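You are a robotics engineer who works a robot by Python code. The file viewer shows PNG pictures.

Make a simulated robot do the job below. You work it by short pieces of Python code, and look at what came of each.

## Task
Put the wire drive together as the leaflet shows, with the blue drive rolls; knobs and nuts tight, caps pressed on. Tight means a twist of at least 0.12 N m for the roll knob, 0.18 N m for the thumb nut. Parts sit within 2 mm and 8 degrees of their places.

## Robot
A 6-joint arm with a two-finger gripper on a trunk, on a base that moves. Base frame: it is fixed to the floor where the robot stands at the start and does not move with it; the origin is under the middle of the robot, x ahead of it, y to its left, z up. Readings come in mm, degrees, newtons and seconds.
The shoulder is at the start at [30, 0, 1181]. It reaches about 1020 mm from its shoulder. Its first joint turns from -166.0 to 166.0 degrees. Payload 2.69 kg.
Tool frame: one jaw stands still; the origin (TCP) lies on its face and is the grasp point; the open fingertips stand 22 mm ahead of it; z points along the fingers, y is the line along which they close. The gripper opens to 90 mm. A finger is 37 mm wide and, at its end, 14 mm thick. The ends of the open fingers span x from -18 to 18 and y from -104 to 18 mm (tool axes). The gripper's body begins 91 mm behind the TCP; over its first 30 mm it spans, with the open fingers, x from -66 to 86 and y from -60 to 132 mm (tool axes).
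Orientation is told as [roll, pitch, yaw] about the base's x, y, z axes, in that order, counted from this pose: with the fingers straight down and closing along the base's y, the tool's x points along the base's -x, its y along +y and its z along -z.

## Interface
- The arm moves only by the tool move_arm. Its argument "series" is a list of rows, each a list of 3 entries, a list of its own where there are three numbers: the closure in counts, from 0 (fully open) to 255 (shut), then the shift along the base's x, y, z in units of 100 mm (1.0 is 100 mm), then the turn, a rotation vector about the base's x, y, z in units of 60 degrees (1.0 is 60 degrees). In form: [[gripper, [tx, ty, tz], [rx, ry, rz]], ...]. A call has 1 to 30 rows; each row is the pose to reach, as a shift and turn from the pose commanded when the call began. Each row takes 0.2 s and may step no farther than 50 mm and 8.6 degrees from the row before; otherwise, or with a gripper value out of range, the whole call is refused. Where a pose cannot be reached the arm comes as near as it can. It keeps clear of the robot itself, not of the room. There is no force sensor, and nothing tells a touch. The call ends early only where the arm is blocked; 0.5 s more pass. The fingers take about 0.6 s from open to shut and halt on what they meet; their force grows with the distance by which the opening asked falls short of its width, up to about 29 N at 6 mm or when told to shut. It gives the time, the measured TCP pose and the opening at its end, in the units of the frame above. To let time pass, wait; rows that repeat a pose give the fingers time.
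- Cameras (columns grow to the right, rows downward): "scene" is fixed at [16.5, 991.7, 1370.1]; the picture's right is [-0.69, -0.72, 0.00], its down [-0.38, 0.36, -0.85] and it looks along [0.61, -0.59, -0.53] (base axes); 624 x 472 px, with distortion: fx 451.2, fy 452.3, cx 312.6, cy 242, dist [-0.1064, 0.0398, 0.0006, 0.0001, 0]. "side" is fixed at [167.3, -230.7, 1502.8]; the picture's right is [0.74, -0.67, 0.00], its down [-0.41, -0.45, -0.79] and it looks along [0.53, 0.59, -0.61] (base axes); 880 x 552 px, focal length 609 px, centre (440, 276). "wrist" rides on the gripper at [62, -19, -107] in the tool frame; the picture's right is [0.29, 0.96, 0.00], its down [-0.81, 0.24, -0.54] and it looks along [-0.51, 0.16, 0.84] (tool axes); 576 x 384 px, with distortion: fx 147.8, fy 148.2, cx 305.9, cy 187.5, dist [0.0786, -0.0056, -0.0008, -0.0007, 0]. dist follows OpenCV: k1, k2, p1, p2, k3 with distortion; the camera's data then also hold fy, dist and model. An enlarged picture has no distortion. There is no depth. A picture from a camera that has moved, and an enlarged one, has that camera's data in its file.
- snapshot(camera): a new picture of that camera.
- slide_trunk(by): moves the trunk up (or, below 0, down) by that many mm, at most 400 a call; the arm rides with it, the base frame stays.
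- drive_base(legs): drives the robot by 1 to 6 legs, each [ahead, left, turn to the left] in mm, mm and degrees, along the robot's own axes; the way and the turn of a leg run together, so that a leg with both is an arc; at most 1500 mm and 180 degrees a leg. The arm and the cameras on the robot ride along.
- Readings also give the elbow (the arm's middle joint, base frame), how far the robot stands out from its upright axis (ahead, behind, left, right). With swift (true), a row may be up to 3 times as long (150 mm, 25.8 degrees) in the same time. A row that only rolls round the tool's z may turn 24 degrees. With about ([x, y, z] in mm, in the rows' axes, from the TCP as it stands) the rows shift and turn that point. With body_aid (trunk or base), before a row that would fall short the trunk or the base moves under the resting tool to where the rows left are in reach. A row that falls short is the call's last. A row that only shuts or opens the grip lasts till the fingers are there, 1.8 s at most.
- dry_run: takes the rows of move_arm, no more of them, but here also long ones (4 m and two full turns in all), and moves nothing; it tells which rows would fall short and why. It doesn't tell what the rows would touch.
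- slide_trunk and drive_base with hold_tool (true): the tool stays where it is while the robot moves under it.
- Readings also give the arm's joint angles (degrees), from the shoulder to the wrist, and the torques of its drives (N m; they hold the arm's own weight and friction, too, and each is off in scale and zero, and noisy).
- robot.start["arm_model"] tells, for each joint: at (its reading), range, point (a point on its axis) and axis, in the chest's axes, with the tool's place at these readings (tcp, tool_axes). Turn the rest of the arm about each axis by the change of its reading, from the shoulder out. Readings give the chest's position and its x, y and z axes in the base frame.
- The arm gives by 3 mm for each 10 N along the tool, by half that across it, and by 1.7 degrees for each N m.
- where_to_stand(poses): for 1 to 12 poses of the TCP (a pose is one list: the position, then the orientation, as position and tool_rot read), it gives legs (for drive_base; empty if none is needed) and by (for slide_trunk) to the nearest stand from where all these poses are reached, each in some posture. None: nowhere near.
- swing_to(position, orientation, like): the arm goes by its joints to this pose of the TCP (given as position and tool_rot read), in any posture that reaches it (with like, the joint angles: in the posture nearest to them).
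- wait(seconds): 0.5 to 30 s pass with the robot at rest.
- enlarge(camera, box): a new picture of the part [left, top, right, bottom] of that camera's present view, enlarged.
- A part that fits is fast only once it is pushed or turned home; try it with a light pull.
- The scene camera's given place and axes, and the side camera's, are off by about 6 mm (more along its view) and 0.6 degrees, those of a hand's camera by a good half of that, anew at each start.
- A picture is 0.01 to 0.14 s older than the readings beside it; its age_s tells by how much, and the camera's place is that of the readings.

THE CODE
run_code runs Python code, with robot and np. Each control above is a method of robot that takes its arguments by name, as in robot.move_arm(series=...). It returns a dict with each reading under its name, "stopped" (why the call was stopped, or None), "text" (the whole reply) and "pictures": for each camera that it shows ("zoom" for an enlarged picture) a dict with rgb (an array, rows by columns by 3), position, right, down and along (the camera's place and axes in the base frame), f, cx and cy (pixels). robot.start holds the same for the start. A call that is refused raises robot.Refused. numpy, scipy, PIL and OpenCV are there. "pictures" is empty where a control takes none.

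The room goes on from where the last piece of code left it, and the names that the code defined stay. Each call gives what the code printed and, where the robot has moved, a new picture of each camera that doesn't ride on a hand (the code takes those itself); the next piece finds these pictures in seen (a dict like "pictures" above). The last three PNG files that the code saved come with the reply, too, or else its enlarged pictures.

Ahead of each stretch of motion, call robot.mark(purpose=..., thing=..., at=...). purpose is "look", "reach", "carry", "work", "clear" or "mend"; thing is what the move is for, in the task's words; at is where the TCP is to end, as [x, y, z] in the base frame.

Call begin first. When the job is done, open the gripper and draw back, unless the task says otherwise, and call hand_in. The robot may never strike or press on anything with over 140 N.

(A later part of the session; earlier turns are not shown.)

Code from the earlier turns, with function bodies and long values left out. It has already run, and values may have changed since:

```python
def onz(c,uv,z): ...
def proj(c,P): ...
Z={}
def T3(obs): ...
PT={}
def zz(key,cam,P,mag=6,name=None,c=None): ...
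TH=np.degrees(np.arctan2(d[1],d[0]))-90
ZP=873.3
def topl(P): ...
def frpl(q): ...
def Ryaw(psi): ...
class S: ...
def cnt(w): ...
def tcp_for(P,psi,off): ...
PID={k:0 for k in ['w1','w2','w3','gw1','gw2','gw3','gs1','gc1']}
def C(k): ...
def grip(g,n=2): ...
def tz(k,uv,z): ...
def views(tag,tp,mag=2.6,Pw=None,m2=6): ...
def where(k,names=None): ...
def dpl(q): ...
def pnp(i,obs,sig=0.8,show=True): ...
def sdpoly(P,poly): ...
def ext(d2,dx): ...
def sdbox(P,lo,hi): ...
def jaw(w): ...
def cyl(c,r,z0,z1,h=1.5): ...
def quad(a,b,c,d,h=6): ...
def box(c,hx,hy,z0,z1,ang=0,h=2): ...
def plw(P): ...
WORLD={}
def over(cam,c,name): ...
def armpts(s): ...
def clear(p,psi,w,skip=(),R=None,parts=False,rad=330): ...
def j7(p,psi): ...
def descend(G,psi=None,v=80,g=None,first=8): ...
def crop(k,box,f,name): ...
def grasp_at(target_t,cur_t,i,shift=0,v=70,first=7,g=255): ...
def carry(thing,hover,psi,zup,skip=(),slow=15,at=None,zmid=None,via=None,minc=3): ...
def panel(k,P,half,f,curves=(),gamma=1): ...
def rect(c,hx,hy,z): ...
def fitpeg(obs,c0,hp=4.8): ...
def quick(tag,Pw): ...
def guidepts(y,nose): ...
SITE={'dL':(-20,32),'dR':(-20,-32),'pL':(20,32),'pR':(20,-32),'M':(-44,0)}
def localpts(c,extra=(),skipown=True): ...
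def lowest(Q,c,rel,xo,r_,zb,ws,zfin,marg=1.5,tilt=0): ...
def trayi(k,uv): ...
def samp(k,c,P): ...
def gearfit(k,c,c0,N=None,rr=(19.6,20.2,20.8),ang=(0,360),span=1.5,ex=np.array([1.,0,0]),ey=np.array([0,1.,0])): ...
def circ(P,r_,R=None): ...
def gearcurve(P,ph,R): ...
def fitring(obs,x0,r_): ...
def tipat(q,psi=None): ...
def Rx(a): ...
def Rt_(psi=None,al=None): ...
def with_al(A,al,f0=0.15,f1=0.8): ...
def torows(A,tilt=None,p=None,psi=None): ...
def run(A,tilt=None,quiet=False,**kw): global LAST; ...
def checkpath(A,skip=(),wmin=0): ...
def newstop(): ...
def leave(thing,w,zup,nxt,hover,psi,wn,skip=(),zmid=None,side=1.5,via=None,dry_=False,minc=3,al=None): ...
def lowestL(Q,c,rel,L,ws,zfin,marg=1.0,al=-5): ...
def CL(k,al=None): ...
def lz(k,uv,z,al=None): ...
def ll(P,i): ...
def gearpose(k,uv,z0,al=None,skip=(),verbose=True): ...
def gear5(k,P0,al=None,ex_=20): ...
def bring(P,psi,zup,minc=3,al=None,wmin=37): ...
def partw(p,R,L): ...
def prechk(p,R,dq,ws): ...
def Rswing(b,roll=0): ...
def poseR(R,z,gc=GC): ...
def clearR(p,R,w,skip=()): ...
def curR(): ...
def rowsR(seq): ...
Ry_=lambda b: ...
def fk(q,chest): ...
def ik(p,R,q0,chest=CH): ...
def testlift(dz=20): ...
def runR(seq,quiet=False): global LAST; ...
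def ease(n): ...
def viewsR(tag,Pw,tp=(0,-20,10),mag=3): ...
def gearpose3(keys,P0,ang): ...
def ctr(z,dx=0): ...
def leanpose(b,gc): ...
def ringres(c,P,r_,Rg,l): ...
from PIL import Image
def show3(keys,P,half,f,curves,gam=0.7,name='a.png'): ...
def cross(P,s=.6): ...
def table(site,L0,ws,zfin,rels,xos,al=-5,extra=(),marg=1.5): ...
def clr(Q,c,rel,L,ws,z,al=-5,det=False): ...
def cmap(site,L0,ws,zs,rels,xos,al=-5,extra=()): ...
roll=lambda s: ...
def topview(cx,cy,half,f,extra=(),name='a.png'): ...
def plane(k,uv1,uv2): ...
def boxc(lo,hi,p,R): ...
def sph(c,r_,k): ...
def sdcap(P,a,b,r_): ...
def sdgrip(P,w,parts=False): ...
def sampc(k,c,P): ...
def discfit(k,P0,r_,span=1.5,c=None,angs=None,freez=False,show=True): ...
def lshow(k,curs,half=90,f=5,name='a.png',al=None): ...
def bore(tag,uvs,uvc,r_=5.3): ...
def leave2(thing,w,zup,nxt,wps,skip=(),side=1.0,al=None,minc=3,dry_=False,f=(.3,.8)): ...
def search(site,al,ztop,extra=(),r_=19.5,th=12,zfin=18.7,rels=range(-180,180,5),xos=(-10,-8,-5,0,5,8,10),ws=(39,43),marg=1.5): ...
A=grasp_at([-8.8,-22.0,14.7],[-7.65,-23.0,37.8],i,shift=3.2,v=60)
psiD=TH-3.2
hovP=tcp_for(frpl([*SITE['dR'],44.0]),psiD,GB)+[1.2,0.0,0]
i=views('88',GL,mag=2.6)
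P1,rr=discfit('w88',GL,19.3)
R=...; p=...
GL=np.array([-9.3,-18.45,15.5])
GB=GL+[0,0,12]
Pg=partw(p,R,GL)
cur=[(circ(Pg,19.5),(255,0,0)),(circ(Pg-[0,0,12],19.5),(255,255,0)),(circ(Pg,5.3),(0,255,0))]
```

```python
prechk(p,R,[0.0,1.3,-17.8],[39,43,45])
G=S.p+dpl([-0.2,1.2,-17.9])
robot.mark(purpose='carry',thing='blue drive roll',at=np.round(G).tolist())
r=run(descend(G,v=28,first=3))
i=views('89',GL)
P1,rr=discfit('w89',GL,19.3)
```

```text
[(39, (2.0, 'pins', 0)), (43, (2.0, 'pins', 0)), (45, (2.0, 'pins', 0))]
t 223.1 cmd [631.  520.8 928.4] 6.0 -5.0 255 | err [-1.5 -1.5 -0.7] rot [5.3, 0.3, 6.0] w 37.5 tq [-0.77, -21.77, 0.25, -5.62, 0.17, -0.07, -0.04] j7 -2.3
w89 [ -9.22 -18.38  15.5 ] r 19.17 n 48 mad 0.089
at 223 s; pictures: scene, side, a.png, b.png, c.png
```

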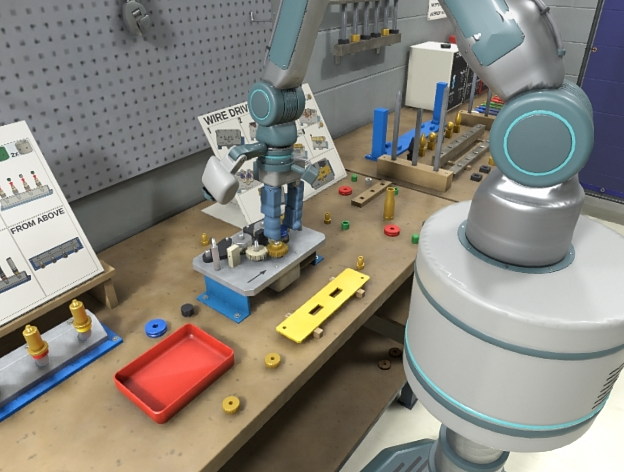

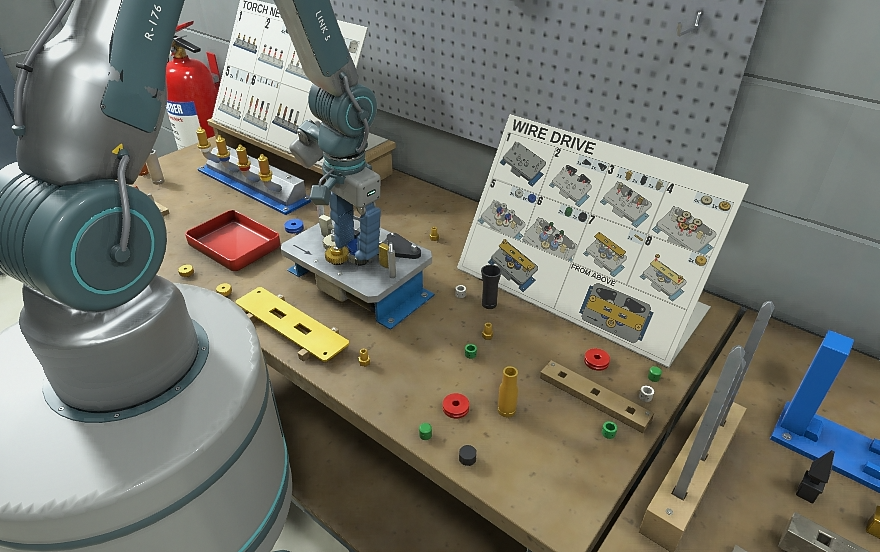

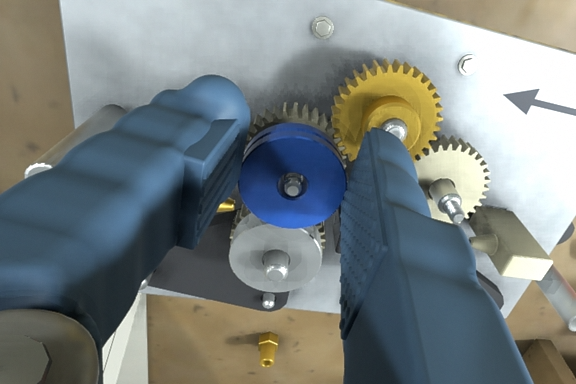

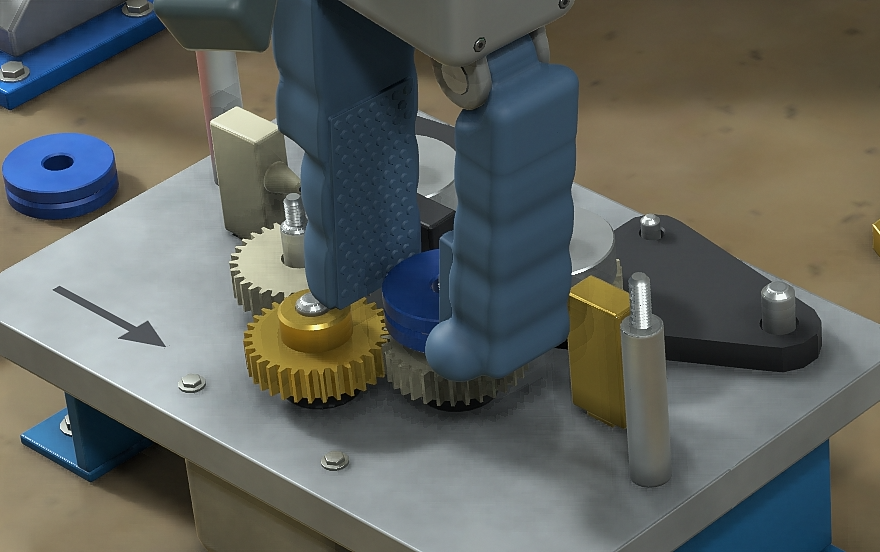

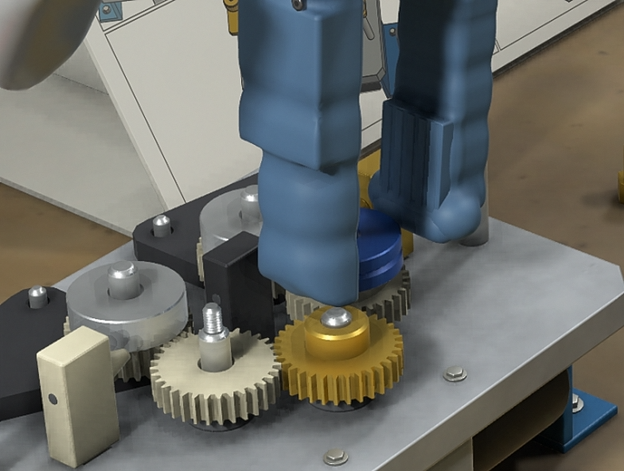

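```python
G=S.p.copy()
robot.mark(purpose='clear',thing='blue drive roll',at=np.round(G).tolist())
r=run([np.r_[G+Ryaw(S.psi)@[0,0.4,0],S.psi,cnt(45)],np.r_[G+Ryaw(S.psi)@[0,1.4,0],S.psi,cnt(45)]])
i=views('90',GL+[0,0,8])
P1,rr=discfit('w90',GL+[0,-1.4,8],19.3,freez=True)
```

```text
t 224.2 cmd [630.9 522.2 928.4] 6.0 -5.0 128 | err [ 0.8 -3.2 -1.5] rot [5.3, 0.3, 6.0] w 44.5 tq [-0.62, -20.36, 0.14, -5.83, 0.02, 0.05, 0.01] j7 -2.0
w90 [ -7.36 -19.02  21.71] r 19.3 n 48 mad 0.107
at 224 s; pictures: scene, side, a.png, b.png, c.png
```

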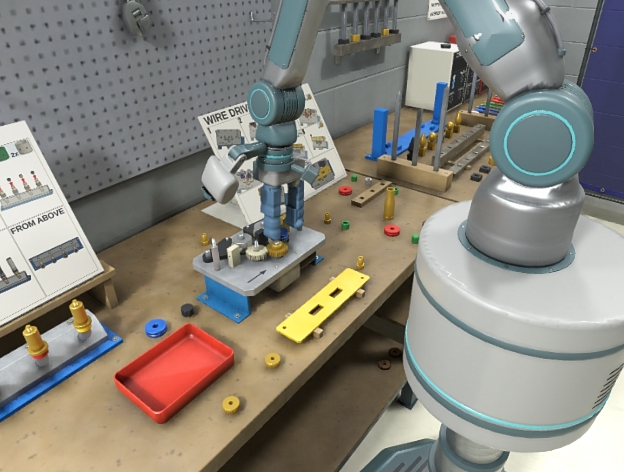

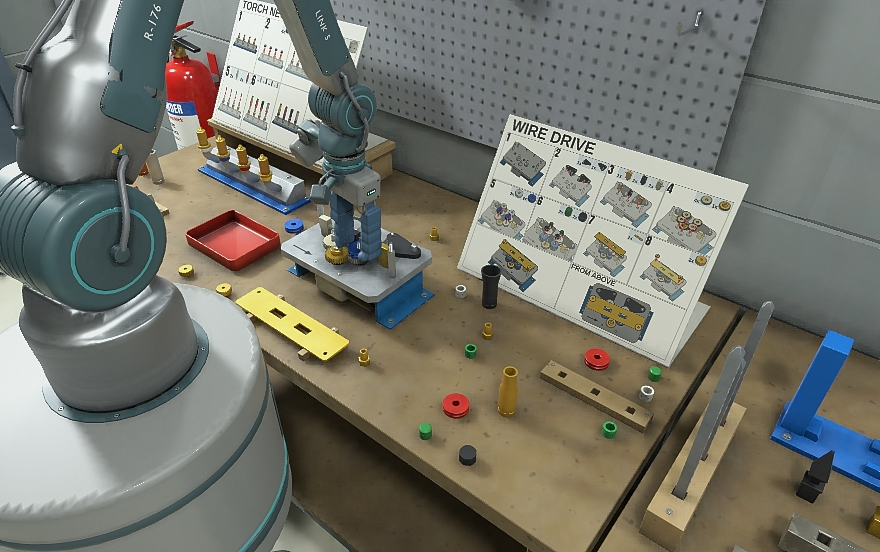

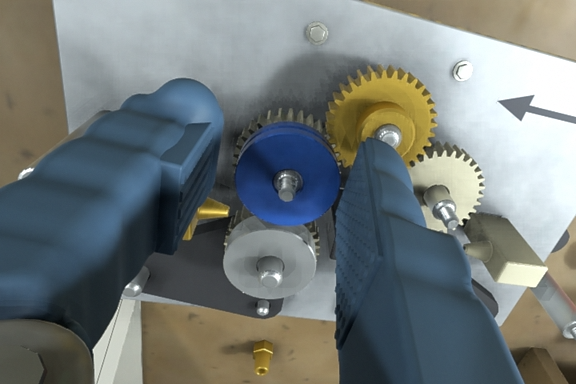

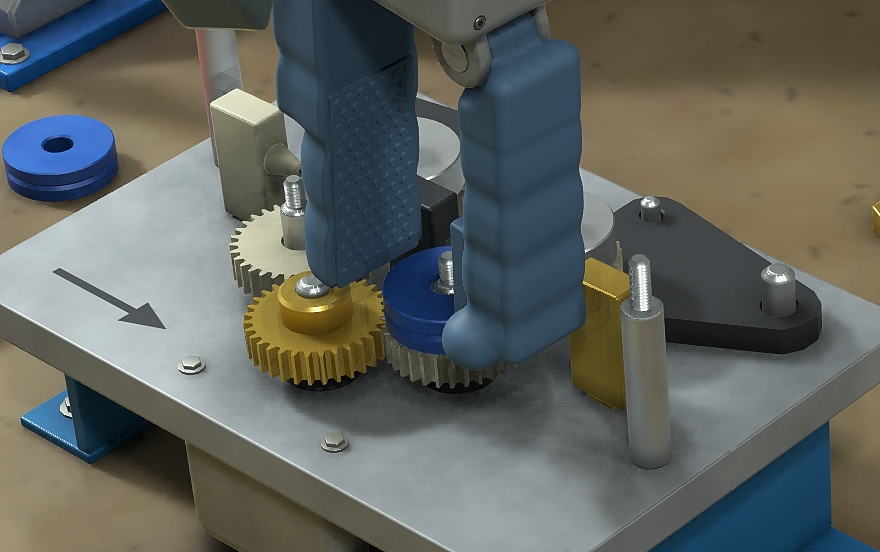

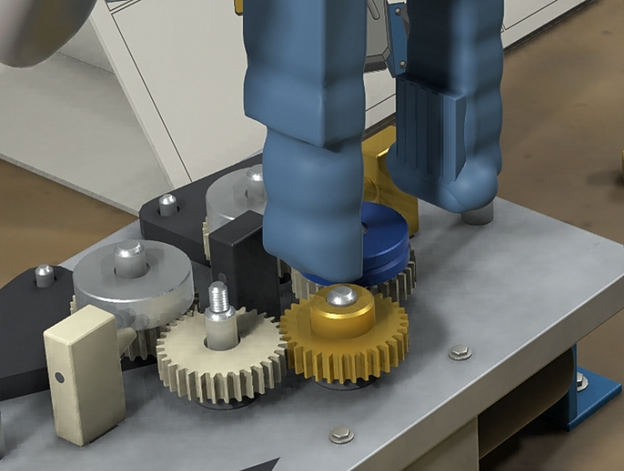

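```python
psi=62.
hov=tcp_for(PT['blueL'],psi,[-9.0,-22.0,15])+[1.0,0.5,24]
r=leave('blue drive roll',None,ZP+100,'blue drive roll',hov,psi,48,zmid=ZP+95,side=0.0,al=-5,minc=1.0)
WORLD['on_rdR']=roll('dR')
i=views('91',[-9,-22,39],mag=3.2)
zz('s91p','side',frpl([0,0,20]),6,'b.png')
```

```text
path 14 rows [(1.9, 'gM', 0, [631.0, 522.0, 933.0, 6.0]), (48.6, 'pins', 3, [643.0, 783.0, 851.0, 62.0])]
t 227.4 cmd [642.6 783.5 850.6] 62.0 -5.0 119 | err [-0.1 -1.7 -1.2] rot [5.1, 0.1, 61.9] w 47.8 tq [-0.4, -29.16, 0.18, -7.05, 0.22, -0.02, -0.03] j7 -25.7
at 227 s; pictures: scene, side, a.png, c.png, b.png
```

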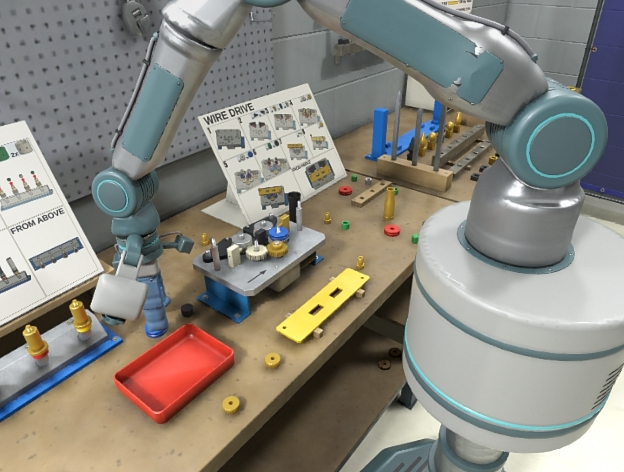

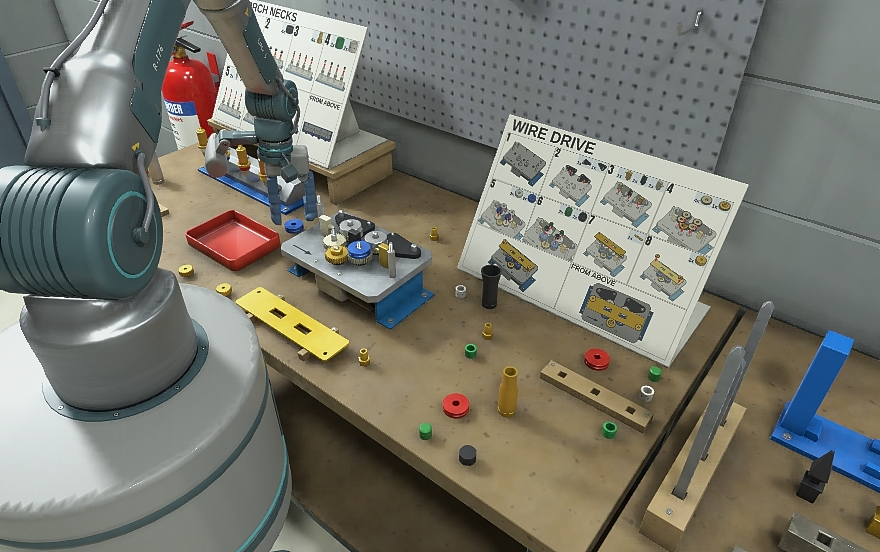

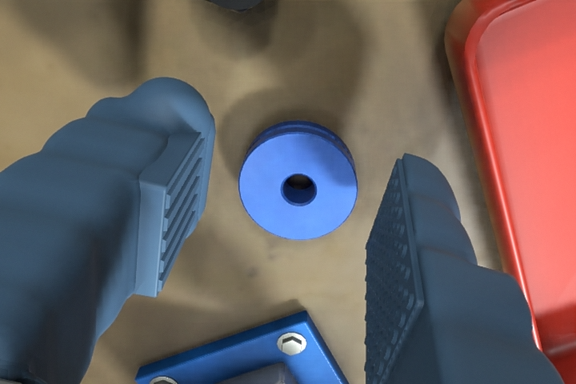

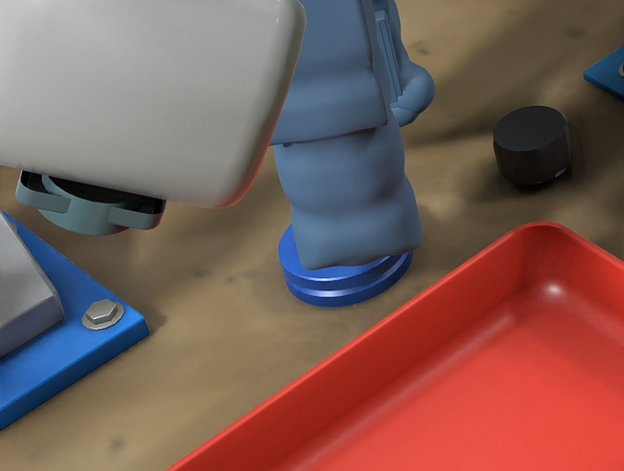

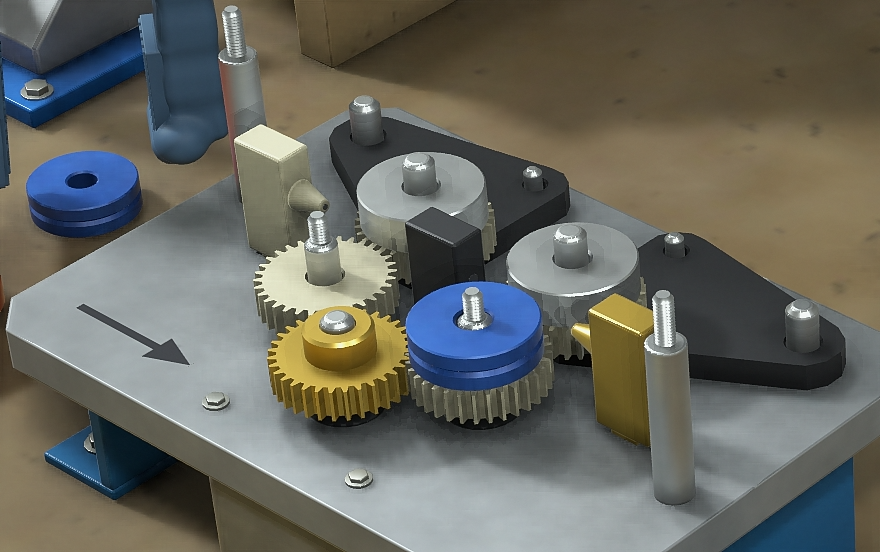

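```python
P0=lz('w91',(299,189),38.3); print(P0)
P1,rr=discfit('w91',P0,19.4); P2,r2=discfit('w91',P1,5.2,1.0); P3,_=discfit('w91',P1,19.35,freez=True)
cur=(P1+P3)/2
assert abs(P3[2]-38.3)<1.6
A=grasp_at([-8.8,-22.0,14.6],cur,i,shift=3.2,v=60)
robot.mark(purpose='reach',thing='blue drive roll',at=A[-1,:3].round().tolist())
r=run(A)
WORLD.pop('blueL')
hovP=tcp_for(frpl([*SITE['dL'],26.5]),psiD,[-9,-18.3,26.7])
robot.mark(purpose='carry',thing='blue drive roll',at=hovP.round().tolist())
testlift(20)
i=views('92',[-9,-18.3,15],mag=3.2)
P1,rr=discfit('w92',[-9,-18.3,15],19.4); P2,r2=discfit('w92',P1,5.2,1.0);P3,_=discfit('w92',P1,19.3,freez=True)
```

```text
[ -9.55399493 -21.36725818  38.3       ]
w91 [ -9.8  -21.52  38.3 ] r 19.01 n 48 mad 0.057
w91 [ -9.94 -21.48  38.3 ] r 5.9 n 48 mad 0.024
w91 [-11.1  -21.32  40.96] r 19.35 n 48 mad 0.058
Traceback (most recent call last):
  File "code181", line 4, in <module>
    assert abs(P3[2]-38.3)<1.6
           ^^^^^^^^^^^^^^^^^^^
AssertionError
at 227 s; pictures: none, as the robot has not moved
```

```python
PID['s91p']=i
Pb=onz(C('s91p'),(81,180),812); print(Pb,PT['blueL'])
print(ll(PT['blueL'],i))
p,R=pnp(i,[('w91','blueL',(299.5,190)),('w91','bs1',(291,345)),('c91','A',(421,246))][:1]+[('s91','A',(0,0))][:0])
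print([ (n,proj(C('w91'),PT[n])[0].round(1)) for n in ('bs1','bs2','hscr')])
lshow('w91',[(circ(P1,rr),(255,0,0)),(circ(P2,r2),(0,255,0)),(circ(P1+[0,0,12],19.5),(0,255,255))],half=80)
Image.fromarray(Z['s91']['rgb']).save('b.png')
```

```text
[663.76186807 780.28052905 812.        ] [665.24887146 780.57249998 811.58452345]
[ -9.69816375 -20.71149732  37.76251679]
pose-cmd [-0.48 -1.31 -1.03] [ 2.21  4.5  -0.04] res [ 0.1 -0.3]
[('bs1', array([ 1388. , -2223.4])), ('bs2', array([-128.7, 4453.3])), ('hscr', array([ 920.3, 1531.1]))]
at 227 s; pictures: a.png, b.png
```

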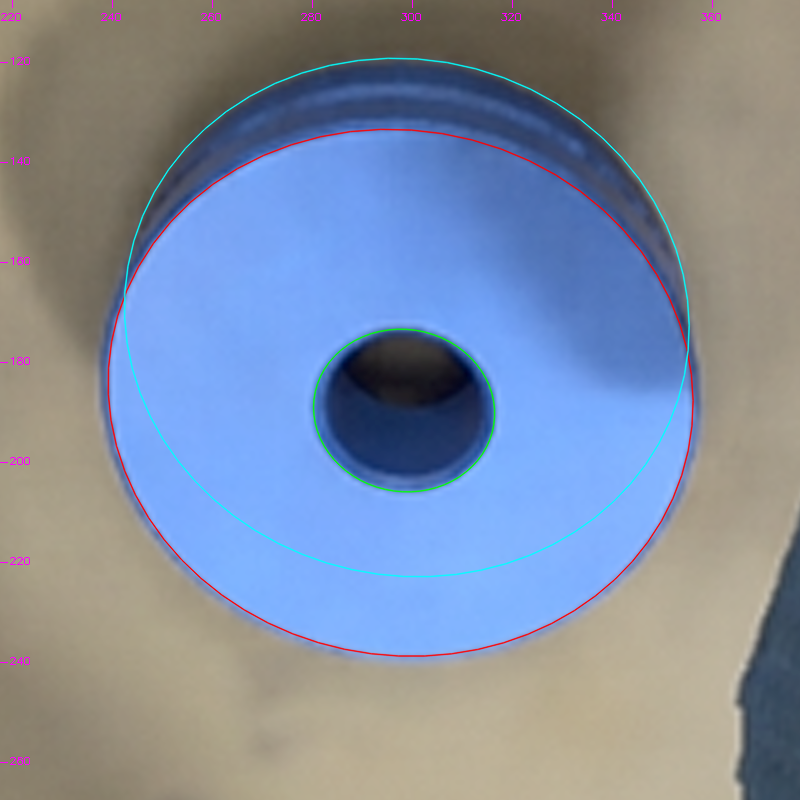

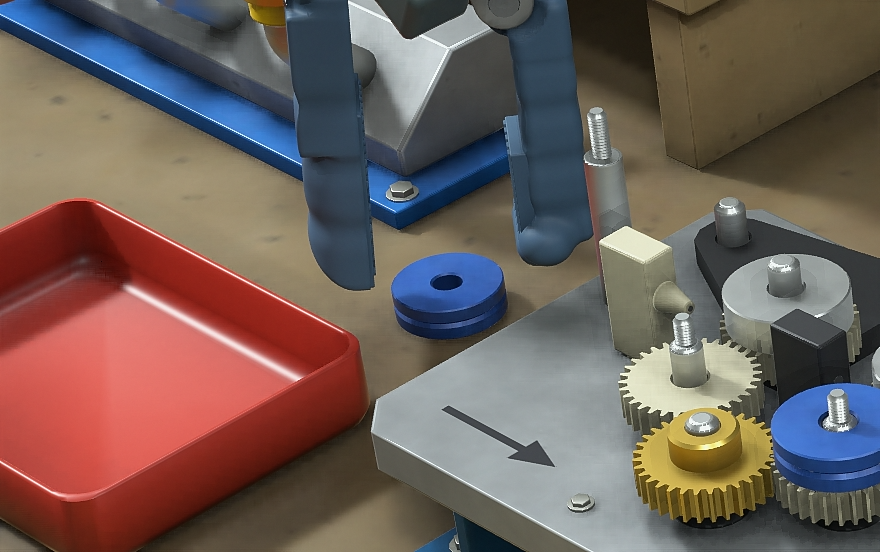

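```python
A=grasp_at([-8.8,-22.0,14.6],[-9.7,-21.5,38.1],i,shift=3.2,v=60)
robot.mark(purpose='reach',thing='blue drive roll',at=A[-1,:3].round().tolist())
r=run(A)
WORLD.pop('blueL')
hovP=tcp_for(frpl([*SITE['dL'],26.5]),psiD,[-9,-18.3,26.7])
robot.mark(purpose='carry',thing='blue drive roll',at=hovP.round().tolist())
testlift(20)
i=views('92',[-9,-18.3,15],mag=3.2)
P1,rr=discfit('w92',[-9,-18.3,15],19.4); P2,r2=discfit('w92',P1,5.2,1.0)
```

```text
t 229.5 cmd [645.4 783.  827.1] 62.0 -5.0 255 | err [ 1.4 -1.2  2.2] rot [4.4, 0.0, 61.6] w 33.7 tq [-1.99, -24.45, 0.18, -5.75, 0.37, 0.04, -0.04] j7 -24.9
t 230.5 cmd [645.4 783.  847.1] 62.0 -5.0 255 | err [-0.6 -0.8  0.9] rot [5.1, 0.2, 61.7] w 0.0 tq [-0.36, -28.61, 0.29, -7.44, 0.19, 0.12, -0.02] j7 -25.7
Traceback (most recent call last):
  File "code183", line 7, in <module>
    testlift(20)
    ~~~~~~~~^^^^
  File "code102", line 6, in testlift
    w0=LAST['width']; r=go([(S.p+[0,0,dz],S.psi,S.g,60)]); assert abs(r['width']-w0)<0.35,'grip changed'
                                                                  ^^^^^^^^^^^^^^^^^^^^^^^
AssertionError: grip changed
at 231 s; pictures: scene, side
```

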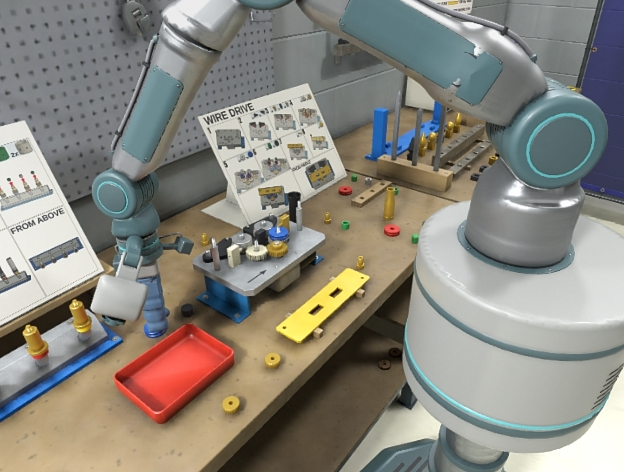

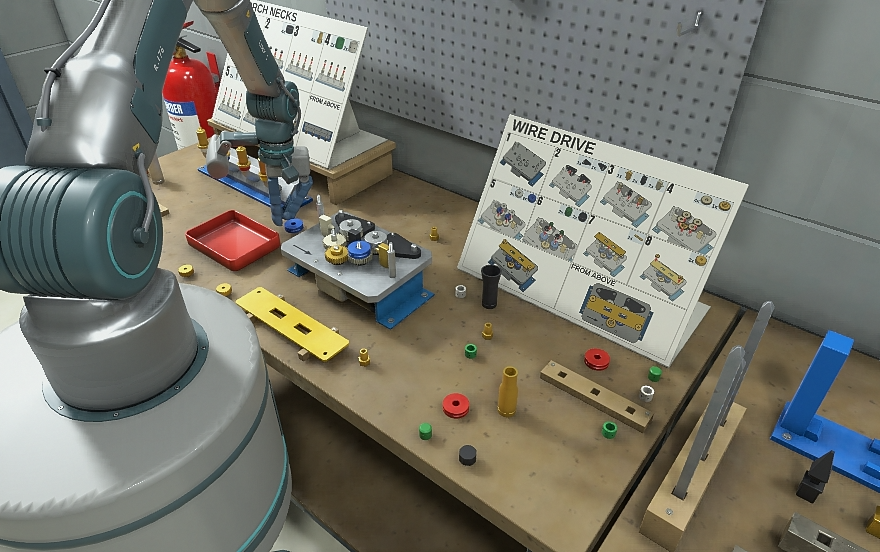

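```python
robot.mark(purpose='mend',thing='blue drive roll',at=np.round(S.p-[0,0,22]).tolist())
r=grip(cnt(48),1)
i=views('93',[-9,-19,35],mag=3.2)
P0=lz('w93',(295,186),35.3); print(P0)
```

```text
t 231.5 cmd [645.4 783.  847.1] 62.0 -5.0 119 | err [-0.2 -0.6  0.6] rot [5.2, 0.1, 61.8] w 47.8 tq [-0.29, -28.23, -0.03, -7.69, 0.08, 0.12, 0.05] j7 -25.8
[-10.18770617 -20.40602871  35.3       ]
at 232 s; pictures: scene, side, a.png, b.png, c.png
```

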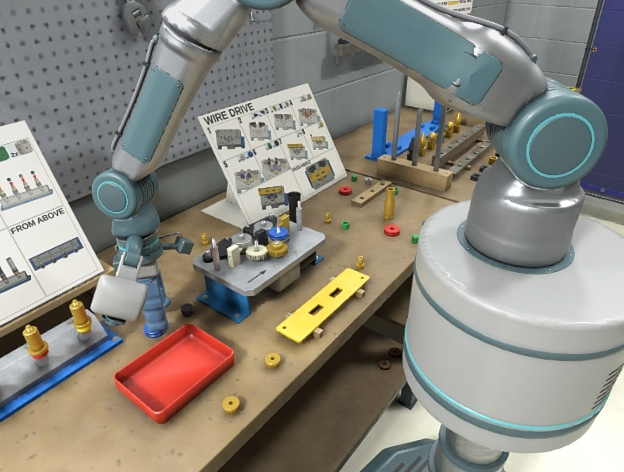

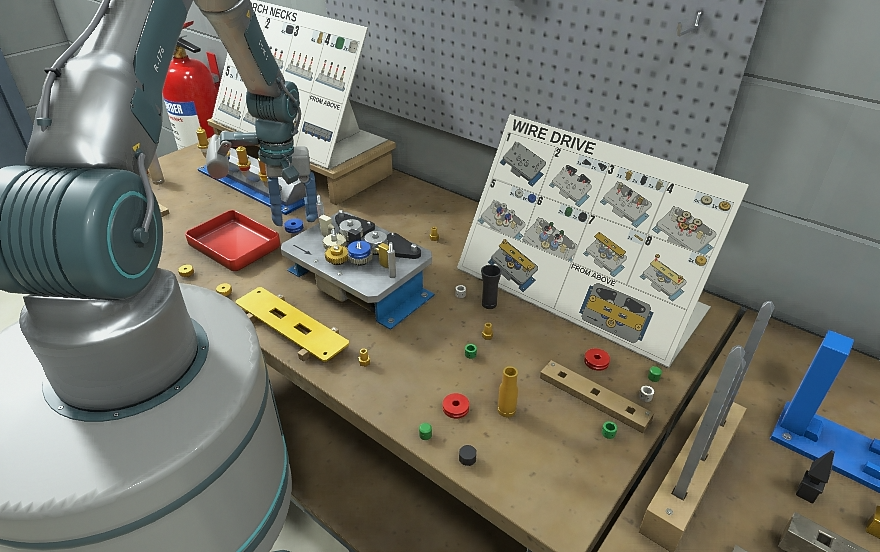

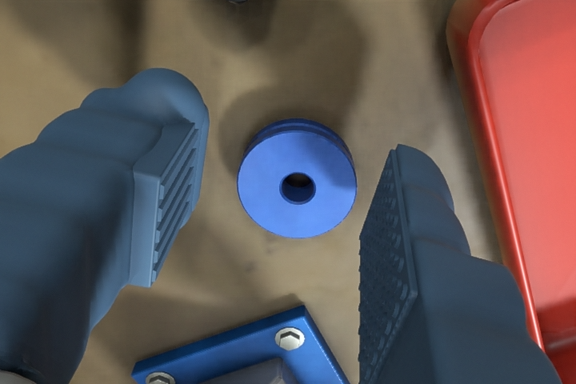

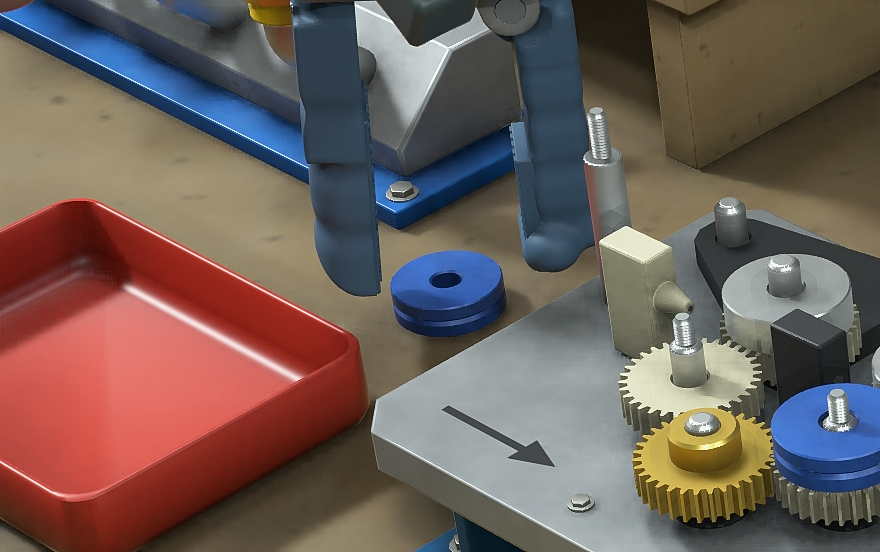

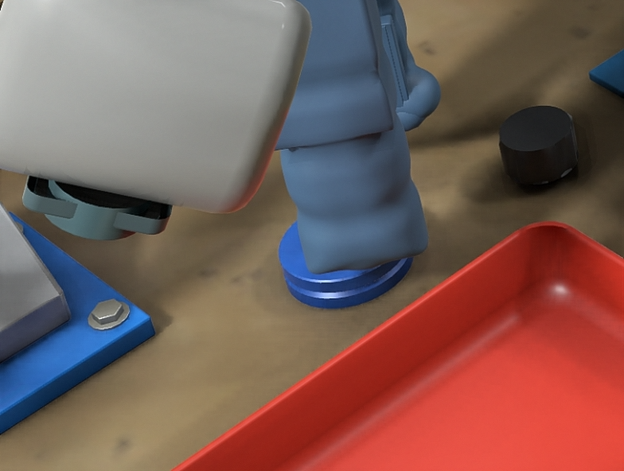

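```python
P1,rr=discfit('w93',lz('w93',(297,188),36),19.0,0.8); P2,r2=discfit('w93',P1,5.9,.8)
P3,_=discfit('w93',P1,19.0,.7,freez=True)
p,R=pnp(i,[('w93','blueL',tuple(proj(CL('w93'),P1)[0])),('s93','A',(379,294)),('s93','C',(367,87))])
print(ll(PT['blueL'],i))
print([ (n,(T3({'w93':uv,'s93':uv2}))) for n,uv,uv2 in [('screw',(290,338),(402,189))]])
```

```text
w93 [-11.14 -19.45  36.  ] r 19.14 n 48 mad 0.059
w93 [-11.28 -19.46  36.  ] r 5.93 n 48 mad 0.06
w93 [-10.62 -19.54  34.96] r 19.0 n 48 mad 0.058
pose-cmd [-2.57 -1.85  0.5 ] [ 2.19  4.69 -0.15] res [-1.5 -2.7  1.7 -2.3  0.5 33.8]
[-10.25555662 -20.1319386   35.88950042]
[('screw', (array([685.23642089, 845.72673604, 811.88818609]), [np.float64(0.32993023825849005), np.float64(0.3299302382584254)]))]
at 232 s; pictures: none, as the robot has not moved
```

```python
A=grasp_at([-8.8,-21.5,13.3],[-10.85,-19.5,35.4],i,shift=2.6,v=55)
r=run(A)
assert abs(r['width']-37.5)<0.5
robot.mark(purpose='carry',thing='blue drive roll',at=hovP.round().tolist())
testlift(20)
i=views('94',[-9,-18.3,14],mag=3.2)
P1,rr=discfit('w94',[-9,-18.3,14],19.0,.9); P2,r2=discfit('w94',P1,5.9,.8);P3,_=discfit('w94',P1,19.0,.7,freez=True)
```

```text
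t 233.6 cmd [646.9 784.5 825. ] 62.0 -5.0 255 | err [-1.4 -0.7  0.4] rot [5.1, 0.1, 61.9] w 36.8 tq [-0.37, -27.78, 0.11, -7.1, -0.02, 0.16, 0.04] j7 -26.3
Traceback (most recent call last):
  File "code186", line 3, in <module>
    assert abs(r['width']-37.5)<0.5
           ^^^^^^^^^^^^^^^^^^^^^^^^
AssertionError
at 234 s; pictures: scene, side
```

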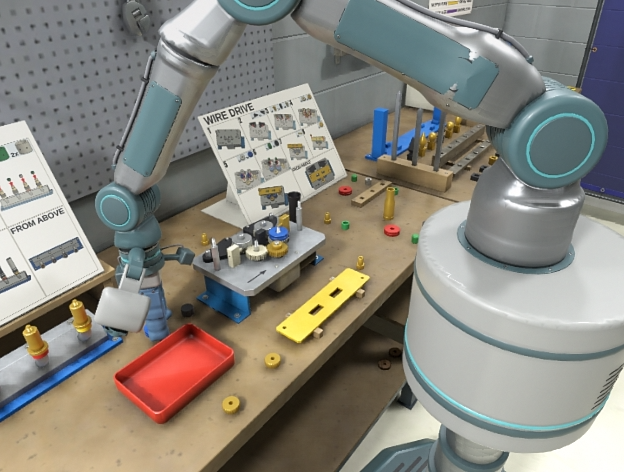

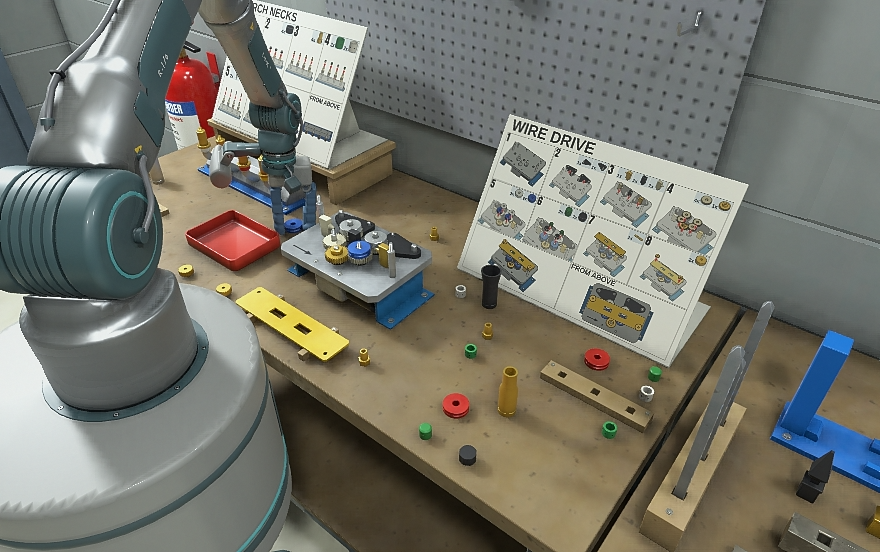

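```python
i=views('94',[-9,-18.3,14],mag=3.2)
P1,rr=discfit('w94',[-9,-18.3,14],19.0,.9); P2,r2=discfit('w94',P1,5.9,.8);P3,_=discfit('w94',P1,19.0,.7,freez=True)
```

```text
w94 [ -9.11 -17.89  14.  ] r 19.16 n 48 mad 0.065
w94 [ -9.26 -17.92  14.  ] r 5.88 n 48 mad 0.067
w94 [ -8.55 -18.01  13.03] r 19.0 n 48 mad 0.067
at 234 s; pictures: a.png, b.png, c.png
```

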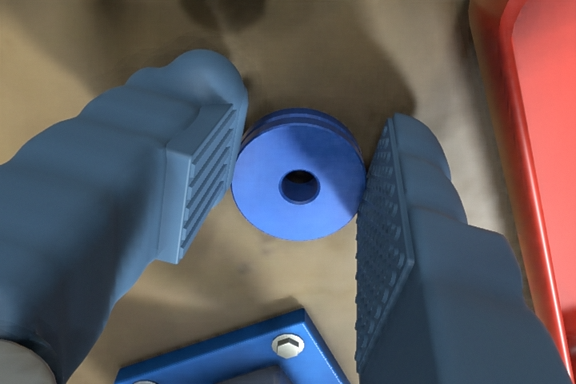

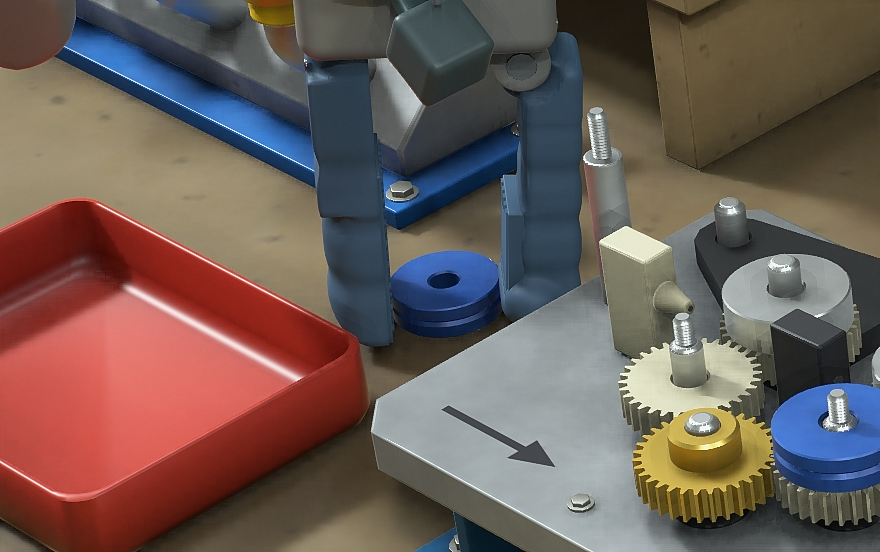

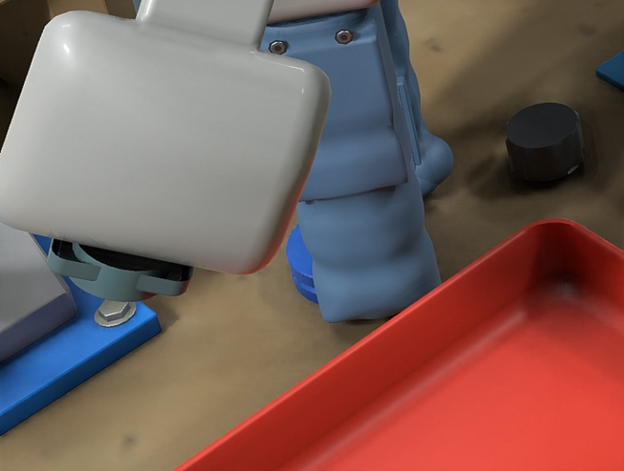

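```python
robot.mark(purpose='carry',thing='blue drive roll',at=hovP.round().tolist())
testlift(20)
GL=np.array([-8.8,-18.0,13.4]); GB=GL+[0,0,12]
hovP=tcp_for(frpl([*SITE['dL'],44.0]),psiD,GB)+[1.8,1.2,0]
r=bring(hovP,psiD,ZP+104,wmin=39)
i=views('95',GL,mag=2.6)
P1,rr=discfit('w95',GL,19.2); P2,r2=discfit('w95',P1,5.5,1.0)
```

```text
t 234.6 cmd [646.9 784.5 845. ] 62.0 -5.0 255 | err [-0.9 -0.9 -0.3] rot [5.1, 0.1, 61.9] w 36.8 tq [-0.29, -29.02, 0.12, -8.07, 0.06, 0.09, 0.04] j7 -26.0
path 13 rows [(8.5, 'gL', 0, [622.0, 584.0, 944.0, 6.0]), (48.3, 'torch', 0, [647.0, 785.0, 850.0, 62.0])]
t 237.4 cmd [622.1 583.7 944.4] 6.0 -5.0 255 | err [-0.  -1.3 -0.6] rot [5.1, 0.1, 5.9] w 36.8 tq [-0.25, -22.34, 0.07, -6.56, 0.18, -0.09, -0.03] j7 9.0
w95 [ -8.8  -18.11  13.4 ] r 19.15 n 48 mad 0.173
w95 [ -8.25 -18.21  13.4 ] r 5.32 n 48 mad 0.051
at 237 s; pictures: scene, side, a.png, b.png, c.png
```

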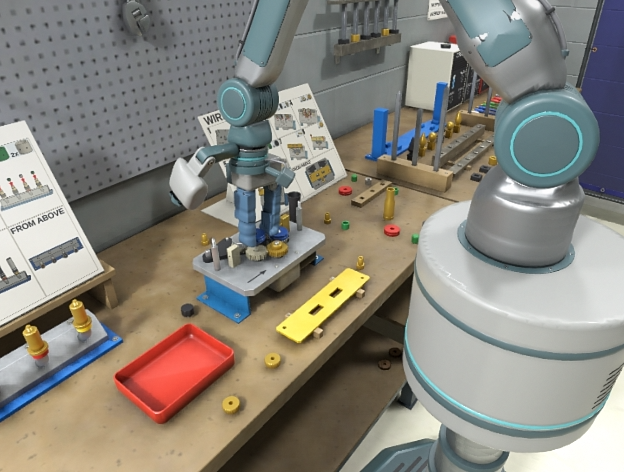

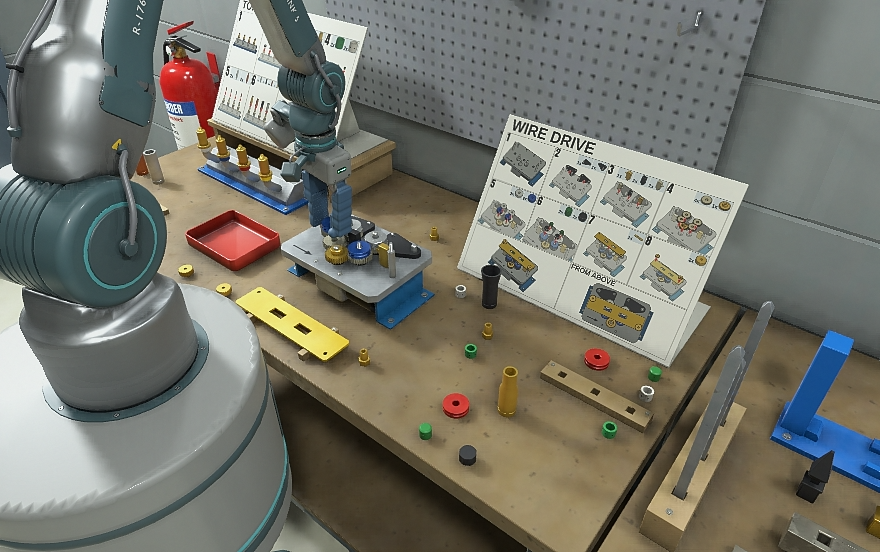

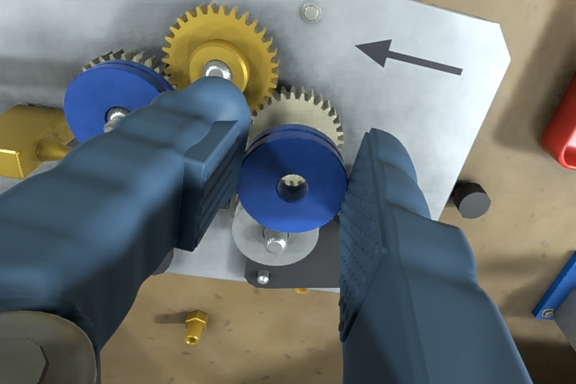

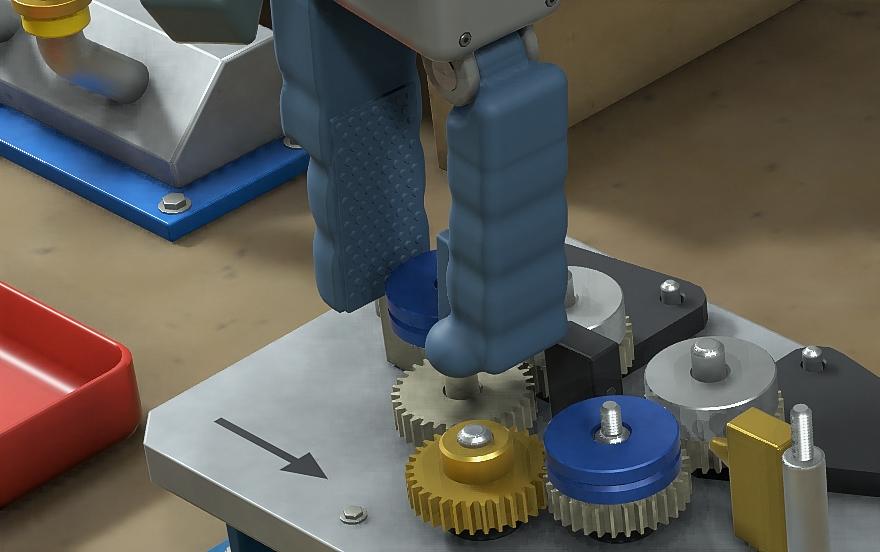

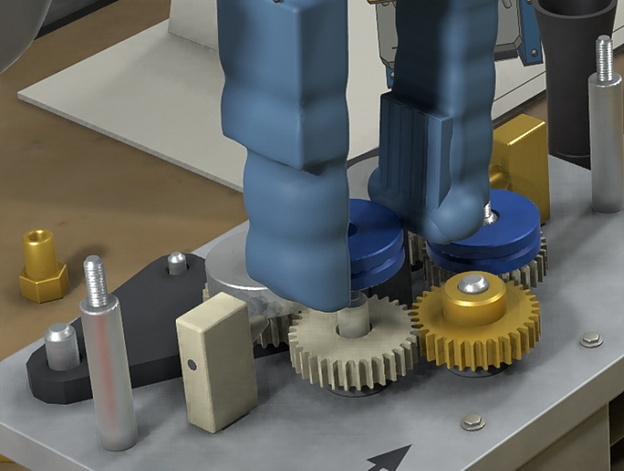

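```python
p,R=pnp(i,[('w95','scr1',(311,12)),('w95','arrow',(355,45)),('w95','shM',(217,74)),('w95','pinL',(276,246)),('w95','smL',(263,280)),('s95','A',(344,311)),('s95','C',(334,122))])
GL=np.array([-8.65,-18.1,13.5]);GB=GL+[0,0,12]
Pg=partw(p,R,GL); q=topl(Pg); print(q, topl(PT['shL']))
cur=[(circ(Pg,19.5),(255,0,0)),(circ(Pg-[0,0,12],19.5),(255,255,0)),(circ(Pg,5.3),(0,255,0))]
show3(['s95'],Pg,[130],[3.5],cur,name='b.png'); show3(['c95'],Pg,[100],[4.5],cur,name='c.png')
for zb in (29,28,27,26):
    dq=[-20-q[0],32-q[1],zb+12-q[2]]; print(zb,end=' '); prechk(p,R,dq,[38.5,41,44])
```

```text
pose-cmd [ 0.05 -0.61 -0.33] [5.06 0.71 0.03] res [ 0.4  0.2 -0.4 -0.2 -1.8  1.7  1.  -0.7 -0.5  0.3  4.1  0.7 -0.5 -1.3]
[-18.26354364  32.22717258  55.50647882] [-20.02602462  32.07651695  40.05666184]
29 [(38.5, (1.6, 'pins', 2)), (41, (1.5, 'pins', 2)), (44, (1.4, 'pins', 2))]
28 [(38.5, (0.6, 'pins', 2)), (41, (0.5, 'pins', 2)), (44, (0.4, 'pins', 2))]
27 [(38.5, (-0.4, 'pins', 2)), (41, (-0.5, 'pins', 2)), (44, (-0.6, 'pins', 2))]
26 [(38.5, (-1.4, 'pins', 2)), (41, (-1.5, 'pins', 2)), (44, (-1.6, 'pins', 2))]
at 237 s; pictures: b.png, c.png
```

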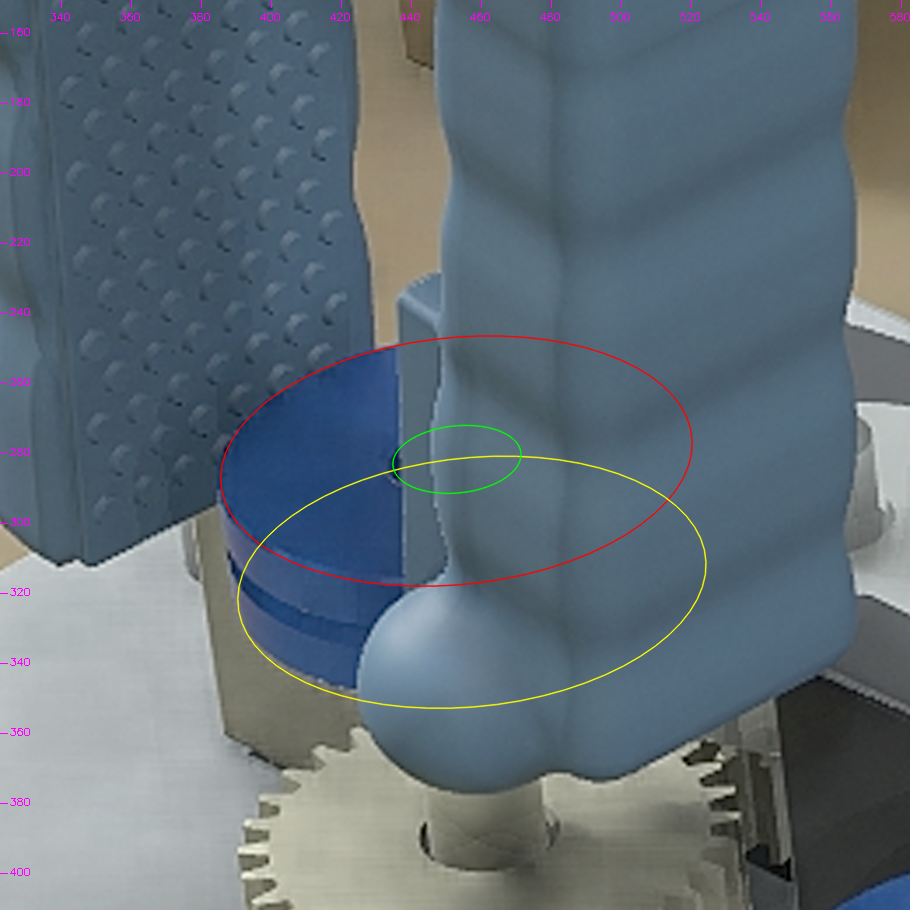

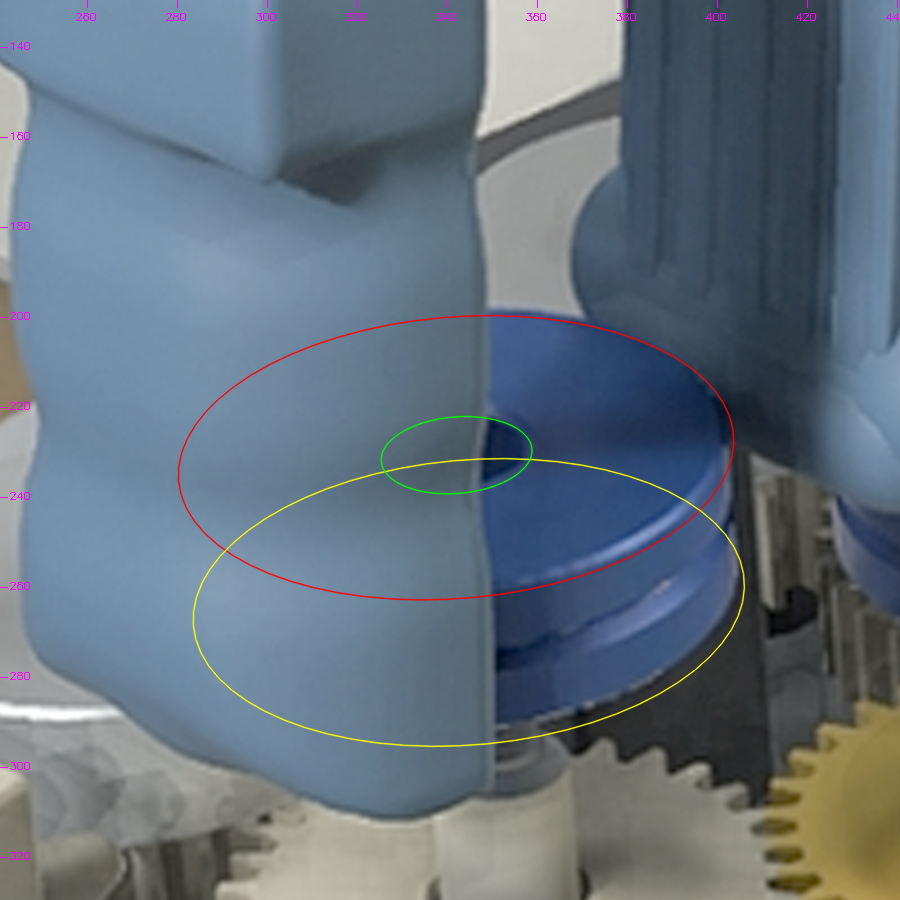

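```python
G=S.p+dpl([-1.65,-0.1,-16.2])
robot.mark(purpose='carry',thing='blue drive roll',at=np.round(G).tolist())
r=run(descend(G,v=28,first=3))
i=views('96',GL)
P1,rr=discfit('w96',GL,19.2)
```

```text
t 238.6 cmd [620.5 583.3 928.2] 6.0 -5.0 255 | err [-0.2 -0.8 -0.7] rot [5.1, 0.1, 5.9] w 36.8 tq [0.03, -21.28, 0.18, -5.74, 0.12, -0.1, 0.02] j7 7.9
w96 [ -8.56 -18.07  13.5 ] r 19.43 n 48 mad 0.097
at 239 s; pictures: scene, side, a.png, b.png, c.png
```

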